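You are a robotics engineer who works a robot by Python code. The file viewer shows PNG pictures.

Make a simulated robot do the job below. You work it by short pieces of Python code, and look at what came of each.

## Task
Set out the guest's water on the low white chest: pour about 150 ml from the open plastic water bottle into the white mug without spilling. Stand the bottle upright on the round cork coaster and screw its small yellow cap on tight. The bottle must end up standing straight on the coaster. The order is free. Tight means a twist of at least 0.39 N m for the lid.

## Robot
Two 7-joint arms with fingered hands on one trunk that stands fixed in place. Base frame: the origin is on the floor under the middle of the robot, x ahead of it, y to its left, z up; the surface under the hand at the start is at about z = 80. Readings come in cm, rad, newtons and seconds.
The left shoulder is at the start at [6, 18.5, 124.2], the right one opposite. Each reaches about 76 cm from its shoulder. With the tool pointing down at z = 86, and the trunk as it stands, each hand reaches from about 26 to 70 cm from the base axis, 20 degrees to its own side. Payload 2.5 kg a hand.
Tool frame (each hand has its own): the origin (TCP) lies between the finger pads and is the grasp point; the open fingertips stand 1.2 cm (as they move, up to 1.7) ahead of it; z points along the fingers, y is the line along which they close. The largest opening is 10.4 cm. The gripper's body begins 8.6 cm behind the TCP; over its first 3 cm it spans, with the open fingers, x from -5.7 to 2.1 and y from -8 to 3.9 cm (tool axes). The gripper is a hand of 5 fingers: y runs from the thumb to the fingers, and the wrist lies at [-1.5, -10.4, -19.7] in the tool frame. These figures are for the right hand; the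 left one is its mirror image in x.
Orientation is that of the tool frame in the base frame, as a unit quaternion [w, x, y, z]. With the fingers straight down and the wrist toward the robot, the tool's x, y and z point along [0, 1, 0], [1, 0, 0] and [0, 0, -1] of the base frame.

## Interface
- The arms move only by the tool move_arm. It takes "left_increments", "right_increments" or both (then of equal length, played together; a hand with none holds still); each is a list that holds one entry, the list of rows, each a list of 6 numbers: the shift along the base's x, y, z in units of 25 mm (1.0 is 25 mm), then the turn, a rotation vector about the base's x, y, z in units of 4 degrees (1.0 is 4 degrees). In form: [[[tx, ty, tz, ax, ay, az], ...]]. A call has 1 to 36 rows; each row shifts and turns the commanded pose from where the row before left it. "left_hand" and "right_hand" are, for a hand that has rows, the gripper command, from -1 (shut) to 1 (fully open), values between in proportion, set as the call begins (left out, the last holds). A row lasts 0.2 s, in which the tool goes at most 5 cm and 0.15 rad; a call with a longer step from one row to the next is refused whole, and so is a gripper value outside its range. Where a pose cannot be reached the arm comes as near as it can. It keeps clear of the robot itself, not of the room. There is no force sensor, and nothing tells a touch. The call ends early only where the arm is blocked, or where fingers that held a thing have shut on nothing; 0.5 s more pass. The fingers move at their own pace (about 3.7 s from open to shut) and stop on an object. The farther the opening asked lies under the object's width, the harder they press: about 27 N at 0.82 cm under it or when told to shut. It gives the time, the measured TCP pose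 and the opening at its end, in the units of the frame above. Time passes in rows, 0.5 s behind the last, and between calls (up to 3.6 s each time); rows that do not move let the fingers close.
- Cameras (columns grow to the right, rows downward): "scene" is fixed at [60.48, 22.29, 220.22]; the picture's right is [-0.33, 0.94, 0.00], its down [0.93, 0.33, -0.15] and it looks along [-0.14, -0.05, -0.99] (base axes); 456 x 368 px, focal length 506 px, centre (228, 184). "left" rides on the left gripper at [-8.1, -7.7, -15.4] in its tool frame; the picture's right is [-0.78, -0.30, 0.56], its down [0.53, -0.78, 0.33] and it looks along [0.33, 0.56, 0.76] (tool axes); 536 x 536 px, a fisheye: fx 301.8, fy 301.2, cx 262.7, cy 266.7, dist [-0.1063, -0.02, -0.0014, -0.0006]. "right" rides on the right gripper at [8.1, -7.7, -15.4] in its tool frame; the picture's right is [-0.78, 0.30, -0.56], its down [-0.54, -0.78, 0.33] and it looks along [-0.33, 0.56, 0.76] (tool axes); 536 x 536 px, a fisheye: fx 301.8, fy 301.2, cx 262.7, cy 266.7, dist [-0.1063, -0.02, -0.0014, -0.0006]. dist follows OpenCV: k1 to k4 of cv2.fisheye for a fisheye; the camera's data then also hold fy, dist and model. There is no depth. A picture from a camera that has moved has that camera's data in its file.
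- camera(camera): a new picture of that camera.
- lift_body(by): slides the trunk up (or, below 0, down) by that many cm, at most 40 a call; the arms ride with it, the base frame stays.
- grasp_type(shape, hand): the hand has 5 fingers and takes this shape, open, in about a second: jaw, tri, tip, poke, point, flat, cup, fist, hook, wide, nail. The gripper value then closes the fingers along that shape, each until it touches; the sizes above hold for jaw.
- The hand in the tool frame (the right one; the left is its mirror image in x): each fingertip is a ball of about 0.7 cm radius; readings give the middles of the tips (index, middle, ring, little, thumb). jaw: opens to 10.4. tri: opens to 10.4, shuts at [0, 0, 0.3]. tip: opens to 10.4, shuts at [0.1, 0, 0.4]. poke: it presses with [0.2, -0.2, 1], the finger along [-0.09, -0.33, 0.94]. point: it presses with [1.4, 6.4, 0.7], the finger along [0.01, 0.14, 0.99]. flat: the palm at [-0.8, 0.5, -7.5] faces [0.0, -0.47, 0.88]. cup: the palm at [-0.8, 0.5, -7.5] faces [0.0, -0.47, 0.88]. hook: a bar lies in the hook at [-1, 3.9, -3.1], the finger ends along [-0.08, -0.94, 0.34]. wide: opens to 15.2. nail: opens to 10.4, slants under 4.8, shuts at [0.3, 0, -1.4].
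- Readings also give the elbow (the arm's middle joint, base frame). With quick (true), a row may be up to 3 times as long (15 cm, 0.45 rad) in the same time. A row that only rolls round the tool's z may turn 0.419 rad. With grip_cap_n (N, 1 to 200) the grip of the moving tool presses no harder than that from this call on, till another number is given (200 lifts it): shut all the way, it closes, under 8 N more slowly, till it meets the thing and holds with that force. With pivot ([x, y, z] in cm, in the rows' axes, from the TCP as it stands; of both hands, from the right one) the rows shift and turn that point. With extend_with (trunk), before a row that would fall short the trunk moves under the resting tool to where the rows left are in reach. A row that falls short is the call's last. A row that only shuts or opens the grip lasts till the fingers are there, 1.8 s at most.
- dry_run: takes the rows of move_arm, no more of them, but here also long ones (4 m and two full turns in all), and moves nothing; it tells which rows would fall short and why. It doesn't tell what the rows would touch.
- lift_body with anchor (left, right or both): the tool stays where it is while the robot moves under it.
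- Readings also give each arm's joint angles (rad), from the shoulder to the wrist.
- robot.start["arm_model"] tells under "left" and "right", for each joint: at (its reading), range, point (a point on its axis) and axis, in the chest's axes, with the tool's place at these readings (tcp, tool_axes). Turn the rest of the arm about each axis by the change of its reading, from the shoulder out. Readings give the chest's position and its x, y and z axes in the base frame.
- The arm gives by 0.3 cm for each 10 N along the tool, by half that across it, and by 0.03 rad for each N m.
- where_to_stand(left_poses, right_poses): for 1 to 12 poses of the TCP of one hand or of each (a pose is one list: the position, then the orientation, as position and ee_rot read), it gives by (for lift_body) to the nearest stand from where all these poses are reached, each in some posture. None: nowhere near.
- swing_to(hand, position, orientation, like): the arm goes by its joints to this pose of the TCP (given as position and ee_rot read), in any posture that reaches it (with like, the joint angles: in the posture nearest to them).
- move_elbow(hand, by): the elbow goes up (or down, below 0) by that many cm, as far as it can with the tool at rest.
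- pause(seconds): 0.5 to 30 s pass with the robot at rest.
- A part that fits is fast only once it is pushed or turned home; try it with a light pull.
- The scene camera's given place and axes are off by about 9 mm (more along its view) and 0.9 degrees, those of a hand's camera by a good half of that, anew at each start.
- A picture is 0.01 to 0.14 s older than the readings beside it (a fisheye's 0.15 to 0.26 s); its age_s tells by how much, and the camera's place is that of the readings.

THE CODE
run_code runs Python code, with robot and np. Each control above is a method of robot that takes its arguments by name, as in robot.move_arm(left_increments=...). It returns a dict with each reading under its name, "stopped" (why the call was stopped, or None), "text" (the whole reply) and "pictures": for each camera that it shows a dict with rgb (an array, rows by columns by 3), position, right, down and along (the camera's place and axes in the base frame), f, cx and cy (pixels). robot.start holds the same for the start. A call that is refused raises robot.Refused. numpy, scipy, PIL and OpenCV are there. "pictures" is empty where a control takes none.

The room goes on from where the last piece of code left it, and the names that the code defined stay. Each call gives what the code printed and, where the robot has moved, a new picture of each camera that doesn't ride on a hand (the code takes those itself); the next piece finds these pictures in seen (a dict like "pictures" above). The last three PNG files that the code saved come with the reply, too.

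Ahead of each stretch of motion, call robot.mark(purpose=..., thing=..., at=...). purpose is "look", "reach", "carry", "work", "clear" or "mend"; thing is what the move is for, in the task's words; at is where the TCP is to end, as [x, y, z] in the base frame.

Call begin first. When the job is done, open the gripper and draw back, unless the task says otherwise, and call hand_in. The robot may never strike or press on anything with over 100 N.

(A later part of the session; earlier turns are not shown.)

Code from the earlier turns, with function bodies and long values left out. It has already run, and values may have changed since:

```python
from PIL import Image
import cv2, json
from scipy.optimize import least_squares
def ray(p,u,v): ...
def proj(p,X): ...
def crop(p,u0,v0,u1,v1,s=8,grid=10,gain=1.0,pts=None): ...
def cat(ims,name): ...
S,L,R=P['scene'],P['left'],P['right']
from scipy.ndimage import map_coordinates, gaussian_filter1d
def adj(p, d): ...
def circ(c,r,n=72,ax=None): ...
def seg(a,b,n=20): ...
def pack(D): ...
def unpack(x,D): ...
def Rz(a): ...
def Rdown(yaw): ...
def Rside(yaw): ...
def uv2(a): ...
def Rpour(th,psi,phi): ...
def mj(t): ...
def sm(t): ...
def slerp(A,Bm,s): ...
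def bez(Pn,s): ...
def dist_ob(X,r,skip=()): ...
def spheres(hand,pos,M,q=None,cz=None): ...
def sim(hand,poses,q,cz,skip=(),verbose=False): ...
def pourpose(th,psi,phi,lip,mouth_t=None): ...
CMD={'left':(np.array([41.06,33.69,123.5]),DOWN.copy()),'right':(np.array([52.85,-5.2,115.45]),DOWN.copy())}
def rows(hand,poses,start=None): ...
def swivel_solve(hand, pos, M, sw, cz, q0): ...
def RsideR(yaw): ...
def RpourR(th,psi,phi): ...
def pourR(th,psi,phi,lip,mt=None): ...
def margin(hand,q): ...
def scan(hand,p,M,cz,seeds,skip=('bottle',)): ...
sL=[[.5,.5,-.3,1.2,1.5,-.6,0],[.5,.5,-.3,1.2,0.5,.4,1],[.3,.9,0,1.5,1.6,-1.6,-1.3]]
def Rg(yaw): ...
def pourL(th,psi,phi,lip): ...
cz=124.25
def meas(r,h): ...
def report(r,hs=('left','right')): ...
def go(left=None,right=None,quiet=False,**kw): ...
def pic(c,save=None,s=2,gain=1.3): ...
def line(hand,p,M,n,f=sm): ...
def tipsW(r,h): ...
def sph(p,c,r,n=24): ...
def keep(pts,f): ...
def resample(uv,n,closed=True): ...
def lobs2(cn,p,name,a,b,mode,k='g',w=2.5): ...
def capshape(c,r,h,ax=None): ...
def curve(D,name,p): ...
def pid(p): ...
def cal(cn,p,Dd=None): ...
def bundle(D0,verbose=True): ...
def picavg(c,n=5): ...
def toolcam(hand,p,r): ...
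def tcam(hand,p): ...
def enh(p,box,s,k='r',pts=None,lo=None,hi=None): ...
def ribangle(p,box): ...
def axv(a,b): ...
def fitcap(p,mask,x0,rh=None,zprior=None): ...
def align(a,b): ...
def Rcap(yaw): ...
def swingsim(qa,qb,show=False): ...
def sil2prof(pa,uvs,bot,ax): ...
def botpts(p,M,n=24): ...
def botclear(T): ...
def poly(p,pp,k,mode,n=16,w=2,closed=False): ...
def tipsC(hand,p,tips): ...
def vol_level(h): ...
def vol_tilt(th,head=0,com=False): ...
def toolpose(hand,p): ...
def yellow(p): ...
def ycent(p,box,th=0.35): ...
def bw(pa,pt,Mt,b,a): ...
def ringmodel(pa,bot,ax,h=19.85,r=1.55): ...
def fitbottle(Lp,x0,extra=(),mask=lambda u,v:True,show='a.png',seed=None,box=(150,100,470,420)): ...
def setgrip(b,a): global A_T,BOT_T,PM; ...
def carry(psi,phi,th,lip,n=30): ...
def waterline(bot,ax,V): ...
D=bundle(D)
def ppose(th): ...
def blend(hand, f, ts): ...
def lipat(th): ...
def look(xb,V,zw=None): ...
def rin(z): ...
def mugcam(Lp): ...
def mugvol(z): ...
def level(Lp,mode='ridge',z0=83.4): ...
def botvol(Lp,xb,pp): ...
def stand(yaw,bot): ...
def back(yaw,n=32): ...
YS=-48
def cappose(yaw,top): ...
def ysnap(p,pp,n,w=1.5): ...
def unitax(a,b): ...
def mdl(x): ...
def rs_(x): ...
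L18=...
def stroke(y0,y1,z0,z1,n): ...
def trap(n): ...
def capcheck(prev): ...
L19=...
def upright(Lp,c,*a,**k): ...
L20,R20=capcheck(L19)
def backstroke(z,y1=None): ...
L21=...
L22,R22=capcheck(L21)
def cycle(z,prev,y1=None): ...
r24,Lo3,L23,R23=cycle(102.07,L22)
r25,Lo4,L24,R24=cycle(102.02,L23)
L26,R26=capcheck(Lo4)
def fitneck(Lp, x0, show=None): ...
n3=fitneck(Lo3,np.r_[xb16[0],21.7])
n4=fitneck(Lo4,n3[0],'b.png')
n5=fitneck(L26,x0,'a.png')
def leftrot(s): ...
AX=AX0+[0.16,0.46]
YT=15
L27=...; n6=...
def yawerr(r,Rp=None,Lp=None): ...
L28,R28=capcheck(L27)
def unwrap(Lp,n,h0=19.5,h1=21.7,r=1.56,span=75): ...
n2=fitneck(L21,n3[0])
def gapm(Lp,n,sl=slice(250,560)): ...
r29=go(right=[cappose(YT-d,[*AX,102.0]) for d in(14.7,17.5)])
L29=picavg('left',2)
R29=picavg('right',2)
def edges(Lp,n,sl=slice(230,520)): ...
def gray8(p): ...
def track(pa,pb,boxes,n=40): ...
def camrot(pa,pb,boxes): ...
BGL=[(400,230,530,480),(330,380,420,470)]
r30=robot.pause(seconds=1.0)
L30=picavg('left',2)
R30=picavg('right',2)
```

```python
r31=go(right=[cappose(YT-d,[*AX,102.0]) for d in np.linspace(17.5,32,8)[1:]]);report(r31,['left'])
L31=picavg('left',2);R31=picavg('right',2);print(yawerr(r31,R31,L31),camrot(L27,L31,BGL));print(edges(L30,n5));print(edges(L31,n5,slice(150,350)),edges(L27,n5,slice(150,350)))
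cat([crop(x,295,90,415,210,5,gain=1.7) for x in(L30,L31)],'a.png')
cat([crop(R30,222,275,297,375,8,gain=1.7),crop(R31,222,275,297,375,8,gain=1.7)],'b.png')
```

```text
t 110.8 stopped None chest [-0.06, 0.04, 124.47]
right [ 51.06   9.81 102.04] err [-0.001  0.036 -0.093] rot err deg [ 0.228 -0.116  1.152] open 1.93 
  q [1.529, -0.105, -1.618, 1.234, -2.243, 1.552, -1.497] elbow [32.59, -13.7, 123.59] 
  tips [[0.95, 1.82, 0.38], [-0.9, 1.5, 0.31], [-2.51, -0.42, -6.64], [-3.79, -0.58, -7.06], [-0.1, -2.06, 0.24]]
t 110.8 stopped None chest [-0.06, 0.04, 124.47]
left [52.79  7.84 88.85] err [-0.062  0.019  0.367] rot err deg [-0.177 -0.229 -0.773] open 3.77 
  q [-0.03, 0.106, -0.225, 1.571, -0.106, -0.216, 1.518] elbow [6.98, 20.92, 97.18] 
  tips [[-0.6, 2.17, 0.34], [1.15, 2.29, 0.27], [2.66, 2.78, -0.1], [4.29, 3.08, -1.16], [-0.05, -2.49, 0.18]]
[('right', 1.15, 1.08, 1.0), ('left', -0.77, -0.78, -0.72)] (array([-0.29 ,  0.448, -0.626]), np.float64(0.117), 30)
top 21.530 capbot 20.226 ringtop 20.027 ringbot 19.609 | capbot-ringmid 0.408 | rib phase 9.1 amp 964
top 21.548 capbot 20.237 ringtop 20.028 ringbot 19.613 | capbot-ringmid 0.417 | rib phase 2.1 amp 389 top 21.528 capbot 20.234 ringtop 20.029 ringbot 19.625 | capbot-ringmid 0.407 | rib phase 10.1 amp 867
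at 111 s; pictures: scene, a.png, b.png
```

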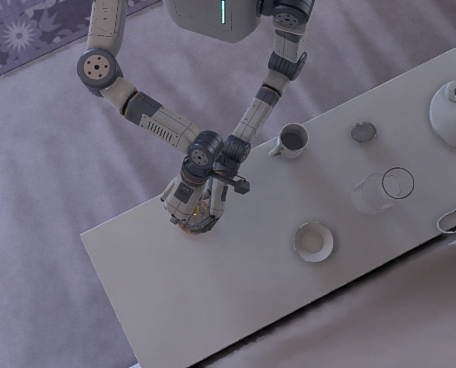

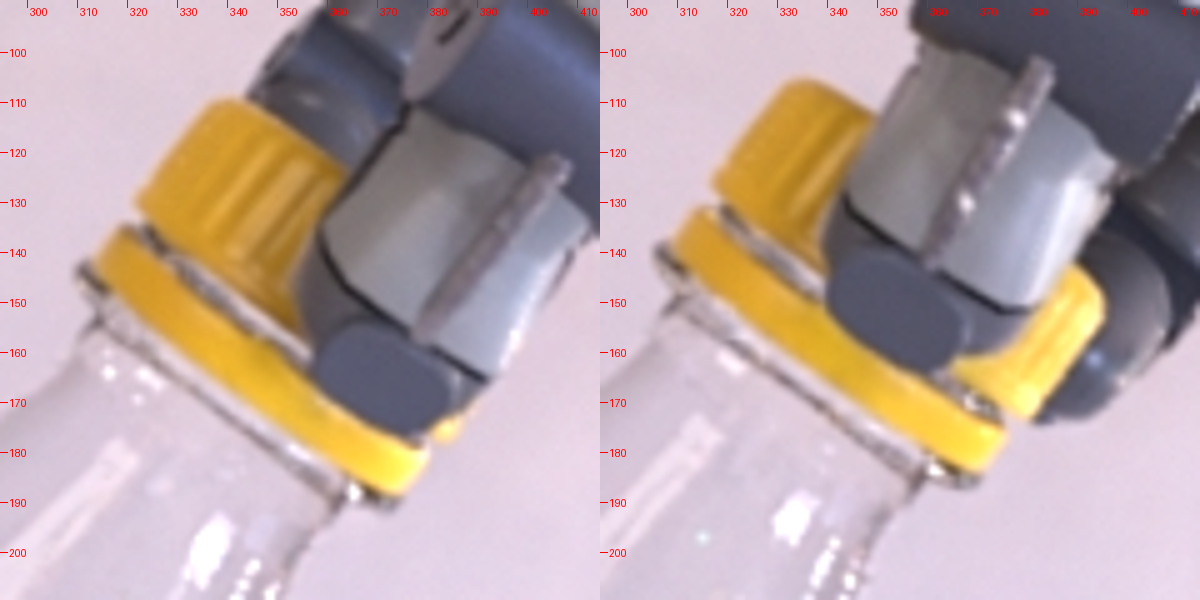

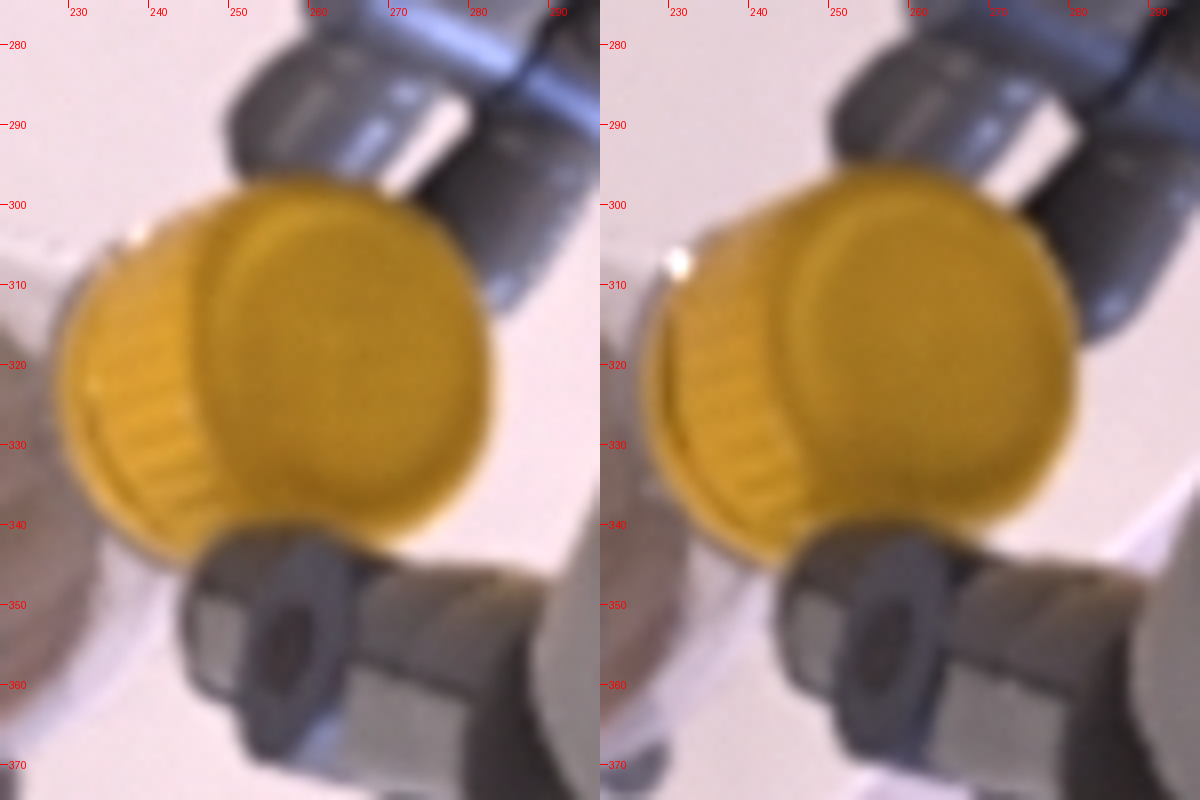

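```python
p0,M0=CMD['right'];pe=np.array([49.,-11,111])
T=[CMD['right']]+[(bez([p0,p0+[0,0,6],p0+[0,-5,9],pe],sm(t)),slerp(M0,Rdown(20),sm(t))) for t in np.linspace(0,1,12)[1:]]
dr=robot.dry_run(right_increments=rows('right',T));print(dr['text'].split('\n')[0])
if 'every row' in dr['text']:
    robot.mark(purpose='clear',thing='small yellow cap',at=[float(x) for x in pe])
    r32=go(right=T,right_hand=1);report(r32,['left'])
    L32=picavg('left',2);R32=picavg('right',2)
    n8=fitneck(L32,n6[0],'a.png');pt,Mt=toolpose('left',L32);print(pt+Mt@n8[1],pt+Mt@(n8[1]+21*n8[2]),np.degrees((Mt@n8[2])[:2]));print(edges(L32,n8));print(camrot(L27,L32,BGL))
    crop(R32,0,0,536,536,2,grid=50,gain=1.3).save('right.png')
    p0,M0=CMD['left'];peL=np.array([44.,22,108])
    TL=[(bez([p0,p0-5*uv2(YS)+[0,0,4],peL-[0,2,8],peL],sm(t)),M0) for t in np.linspace(0,1,13)[1:]]
    print(robot.dry_run(left_increments=rows('left',TL))['text'].split('\n')[0],sim('left',TL,np.array(r32['left_joint angles']),cz,['bottle']))
    for p,M in TL[1::2]:print(p,scan('left',p,M,cz,sL))
```

```text
every row is in reach
t 115.2 stopped None chest [-0.12, -0.02, 124.25]
right [ 49.09 -11.18 110.92] err [ 0.09 -0.18 -0.08] rot err deg [ 0.028 -0.16   0.11 ] open 9.72 
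  q [1.618, 0.843, -1.395, 1.883, -1.894, 1.265, -2.416] elbow [25.4, -37.51, 125.6] 
  tips [[0.87, 5.82, 0.35], [-0.95, 5.91, 0.3], [-2.53, -0.64, -5.44], [-3.69, -0.92, -6.24], [-0.03, -5.89, 0.2]]
t 115.2 stopped None chest [-0.12, -0.02, 124.25]
left [52.93  7.81 88.89] err [ 0.078 -0.011  0.407] rot err deg [ 0.127 -0.45  -0.028] open 3.78 
  q [-0.037, 0.082, -0.209, 1.573, -0.129, -0.215, 1.51] elbow [6.9, 20.48, 97.36] 
  tips [[-0.69, 2.06, 0.31], [1.15, 2.29, 0.27], [2.66, 2.78, -0.1], [4.34, 3.15, -1.21], [-0.17, -2.5, 0.16]]
[-1.702  0.299 -3.799] [ 3.716 10.656] 21.53822802012962 0.4643356307548008 bottom [ 8.671 -0.407  0.087] top [-10.954   0.929  -7.264]
[50.924 10.136 80.648] [ 51.326  10.007 101.643] [ 1.098 -0.354]
top 21.523 capbot 20.220 ringtop 20.021 ringbot 19.603 | capbot-ringmid 0.408 | rib phase 10.4 amp 1190
(array([0.137, 0.255, 0.081]), np.float64(0.081), 30)
every row is in reach (array([-0.439,  0.809,  0.271,  2.387,  0.443, -0.627,  1.749]), np.float64(0.0), np.float64(0.13), {'mug': 4.8, 'handle': 4.2, 'carafe': 17.3, 'bowl': 15.9, 'lamp': 17.7, 'top': 4.4})
[52.076  8.721 89.428] 0:m0.41,han4 20:m0.65,han4 40:m0.39,mug4 60:m0.56,han4 80:m0.52,han4 100:m0.43,han4 120:m0.26,han4
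[49.948 11.473 92.25 ] 0:m0.40,han5 20:m0.67,han5 40:m0.66,han5 60:m0.20,han5 80:m0.49,han5 100:m0.45,han5 120:m0.25,han5
[47.172 15.554 96.741] 0:m0.35,han8 20:m0.45,mug8 40:m0.45,han8 60:m0.45,han8 80:m0.06,han8 100:m0.45,han8 120:m0.23,han8
[ 44.977  19.337 101.928] 0:m0.26,mug11 20:m0.26,mug11 40:m0.26,han12 60:m0.26,han12 80:m0.26,han12 100:m0.26,han12
[ 44.088  21.454 106.231] 0:m0.16,mug12 20:m0.15,mug13 40:m0.16,mug15 60:m0.16,han16 80:m0.16,lam13 100:m0.16,lam14
[ 44.  22. 108.] 0:m0.13,mug11 20:m0.13,mug13 40:m0.13,mug15 60:m0.13,lam17 80:m0.13,lam13 100:m0.02,lam14 120:m0.13,car17
at 119 s; pictures: scene, a.png, right.png
```

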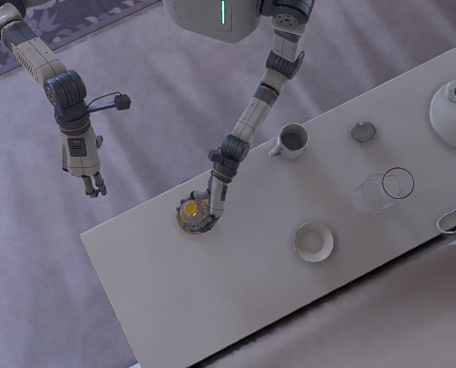

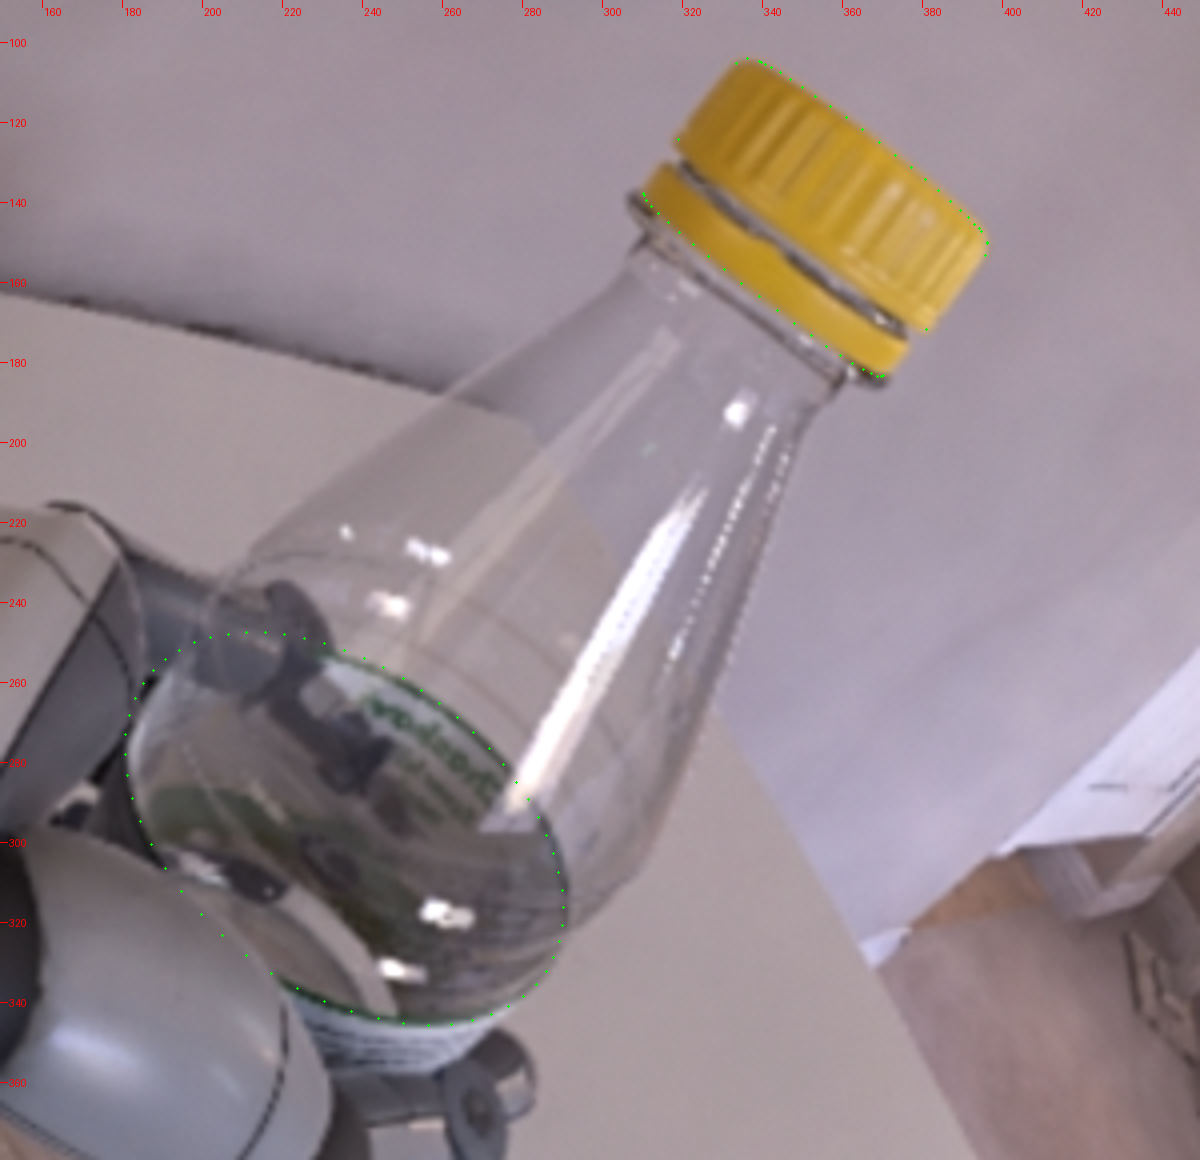

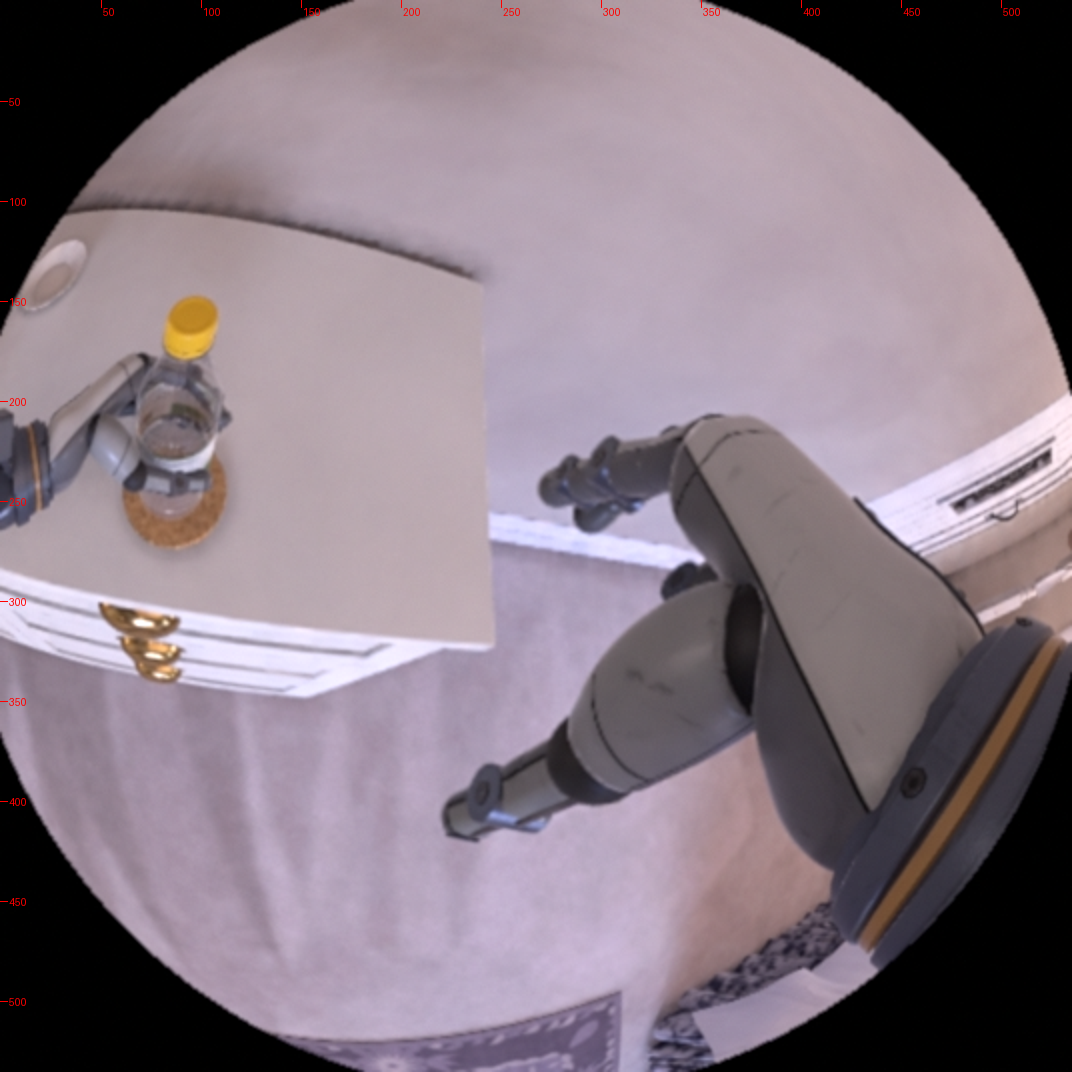

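```python
peL=np.array([45.,21,104])
robot.mark(purpose='clear',thing='bottle',at=[float(x) for x in peL])
p0,M0=CMD['left']
r33=go(left=[(p0+[0,0,0.3],M0)]*11,left_hand=1)
L33=picavg('left',2);S33=picavg('scene',2)
n9=fitneck(L33,n8[0],'a.png');pt,Mt=toolpose('left',L33);print(pt+Mt@n9[1],pt+Mt@(n9[1]+21*n9[2]),np.degrees((Mt@n9[2])[:2]))
crop(S33,160,175,240,250,11,gain=1.5).save('b.png')
```

```text
t 122.0 stopped None chest [-0.1, 0.0, 124.25]
left [52.61  7.81 88.81] err [-0.242 -0.011  0.027] rot err deg [ 0.112 -0.094  0.029] open 9.77 
  q [-0.04, 0.084, -0.209, 1.581, -0.127, -0.229, 1.51] elbow [6.73, 20.27, 97.45] 
  tips [[-0.63, 5.36, 0.39], [1.06, 6.02, 0.4], [2.7, 6.08, -0.05], [4.29, 5.35, -1.69], [-0.07, -5.99, 0.16]]
[-1.692  0.089 -3.792] [ 2.481 11.188] 21.515078407090986 0.29299494124817355 bottom [ 8.658 -0.382  0.192] top [-10.923   0.509  -7.344]
[50.728 10.156 80.588] [ 50.845   9.931 101.586] [ 0.319 -0.614]
at 125 s; pictures: scene, a.png, b.png
```

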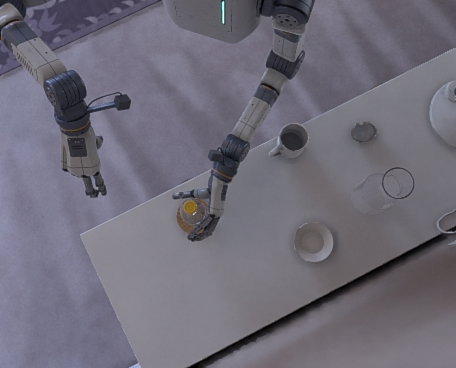

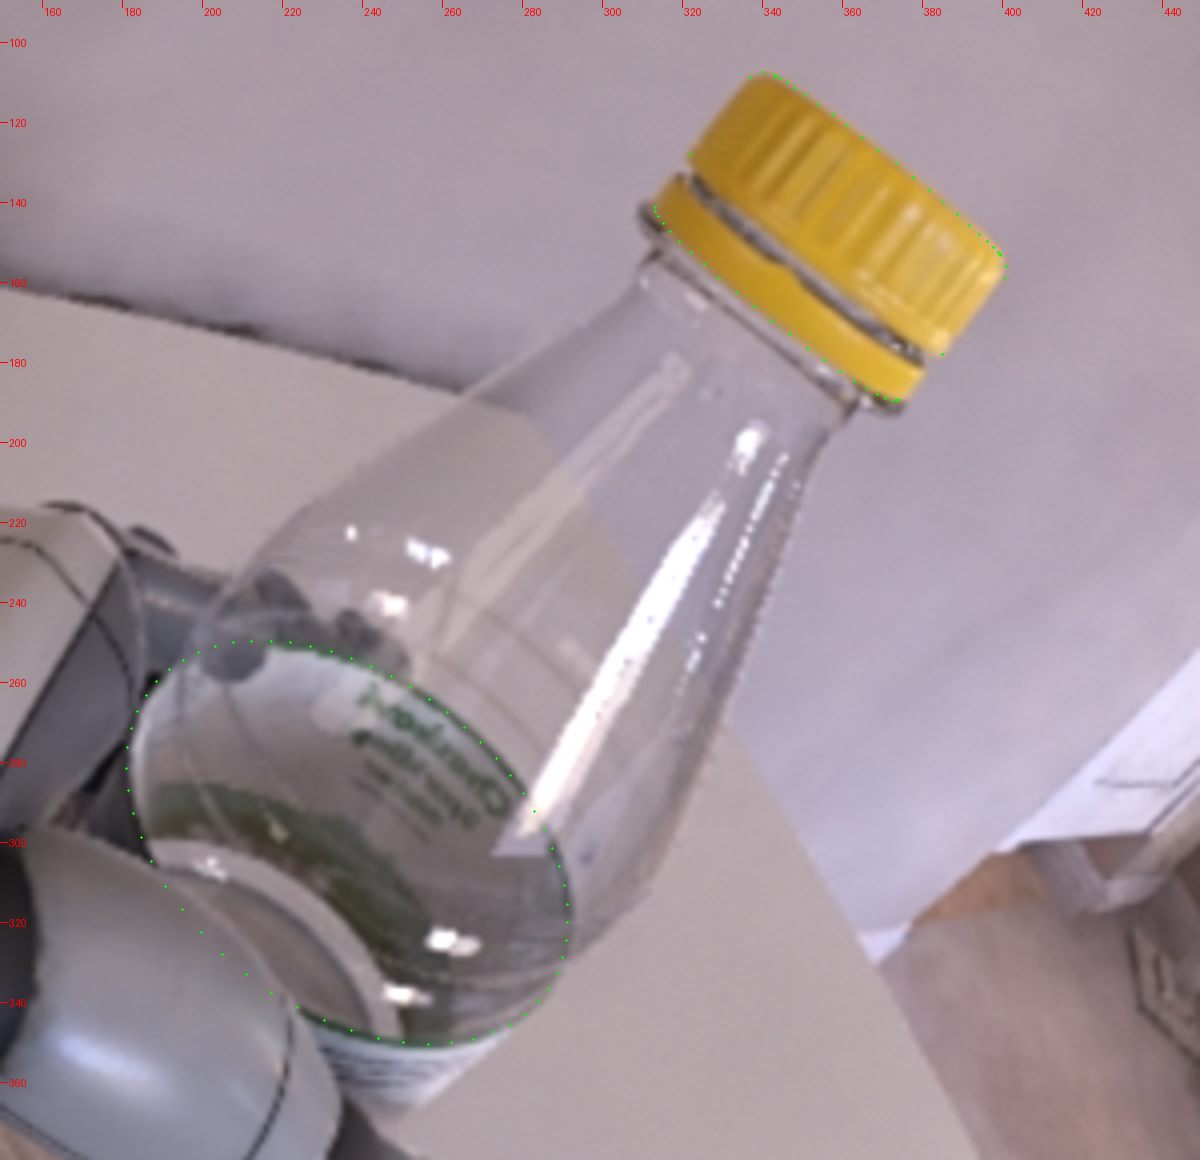

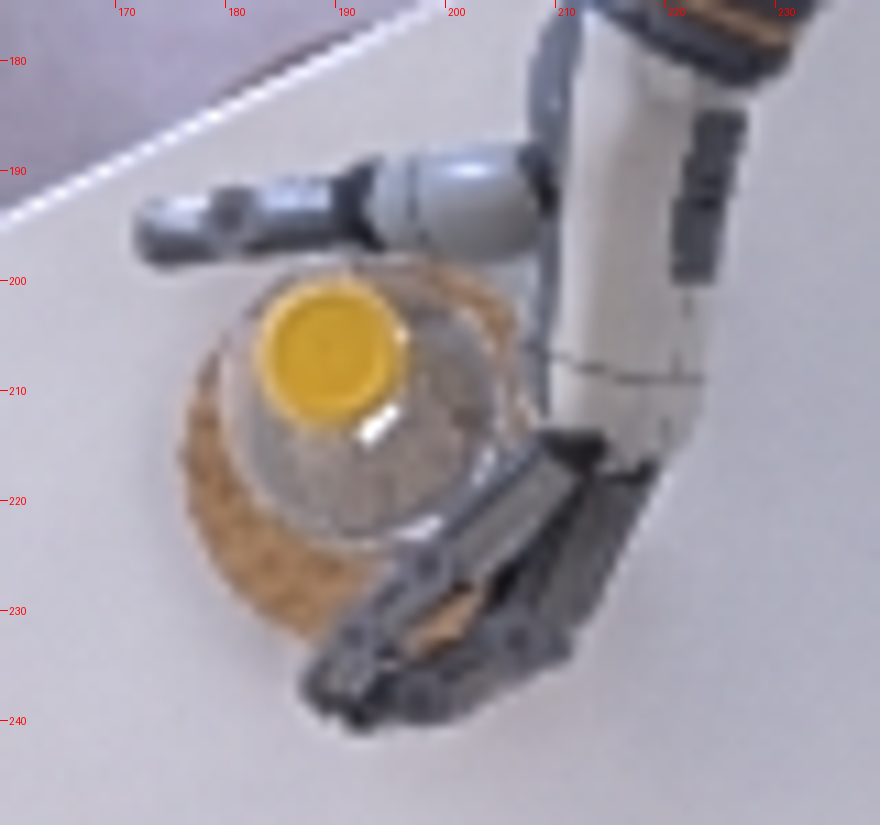

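```python
p0,M0=CMD['left']
TL=[(bez([p0,p0-5.5*uv2(YS)+[0,0,2.5],peL-[0,2,8],peL],sm(t)),M0) for t in np.linspace(0,1,13)[1:]]
dr=robot.dry_run(left_increments=rows('left',TL));o=sim('left',TL,np.array(r33['left_joint angles']),cz,['bottle']);print(dr['text'].split('\n')[0],o)
if 'every row' in dr['text'] and min(o[3].values())>2.5:
    r34=go(left=TL)
    S34=picavg('scene',4);R34=picavg('right',3);L34=picavg('left',3)
    cat([crop(S,150,100,440,290,3,grid=50,gain=1.4).crop((0,0,690,570)),crop(S34,150,100,440,290,3,grid=50,gain=1.4)],'a.png')
    R34a=adj(R34,D['right']);bb=np.array([50.78,10.05,80.5])
    crop(R34,40,130,140,290,7,gain=1.4,pts=np.vstack([proj(R34a,circ(bb+[0,0,h],r,30)) for h,r in[(0.3,2.8),(6.42,3.25),(11.1,3.25),(21.5,1.5)]])).save('b.png')
    crop(L34,0,0,536,536,2,grid=50,gain=1.3).save('left.png')
```

```text
every row is in reach (array([-0.39 ,  0.723,  0.125,  2.284,  0.323, -0.543,  1.722]), np.float64(0.0), np.float64(0.23), {'mug': 4.4, 'handle': 3.6, 'carafe': 17.0, 'bowl': 14.5, 'lamp': 19.6, 'top': 4.6})
t 129.7 stopped None chest [-0.09, 0.0, 124.23]
left [ 45.08  21.03 104.13] err [0.08 0.03 0.13] rot err deg [ 0.112 -0.094  0.029] open 9.77 
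  q [-0.382, 0.728, 0.12, 2.285, 0.318, -0.548, 1.731] elbow [0.46, 36.47, 104.8] 
  tips [[-0.63, 5.36, 0.39], [1.06, 6.02, 0.4], [2.72, 5.91, -0.01], [4.29, 5.35, -1.69], [-0.07, -5.99, 0.16]]
at 136 s; pictures: scene, a.png, b.png, left.png
```

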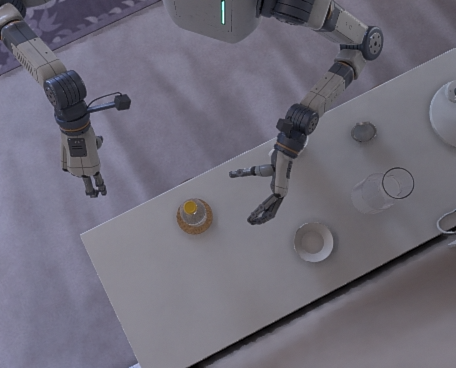

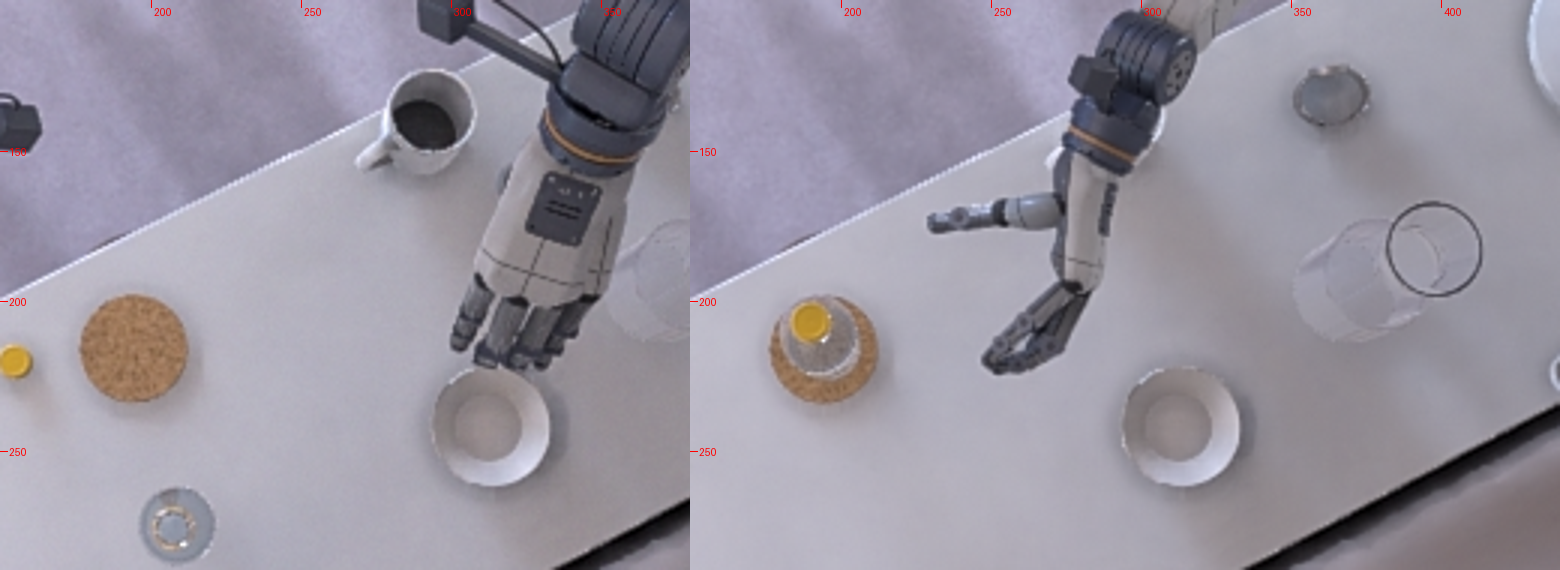

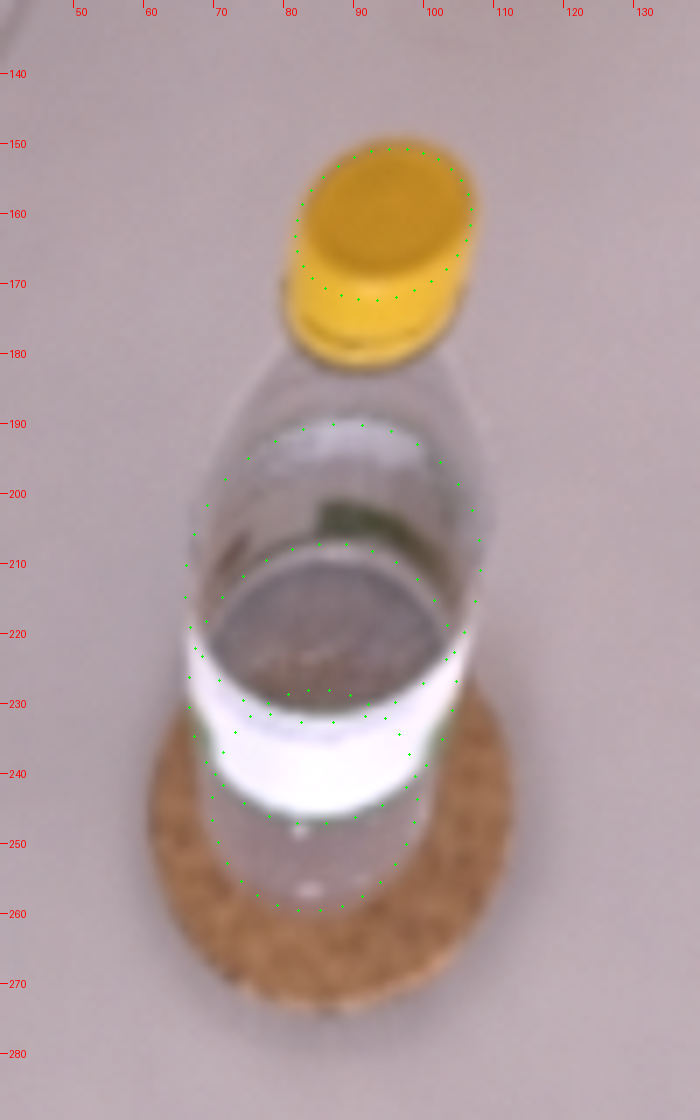

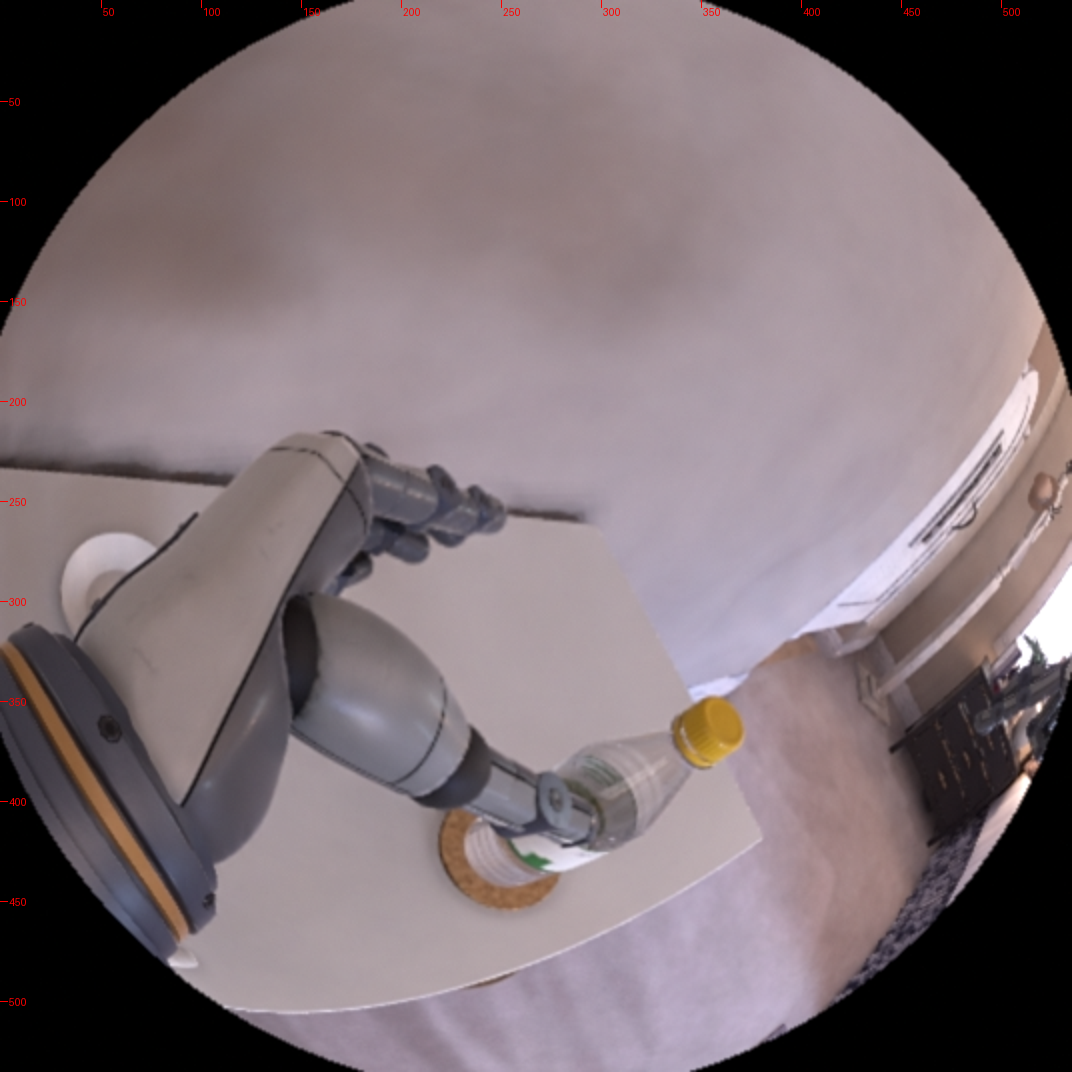

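Request:
hand_in()

```text
Handed in.
```

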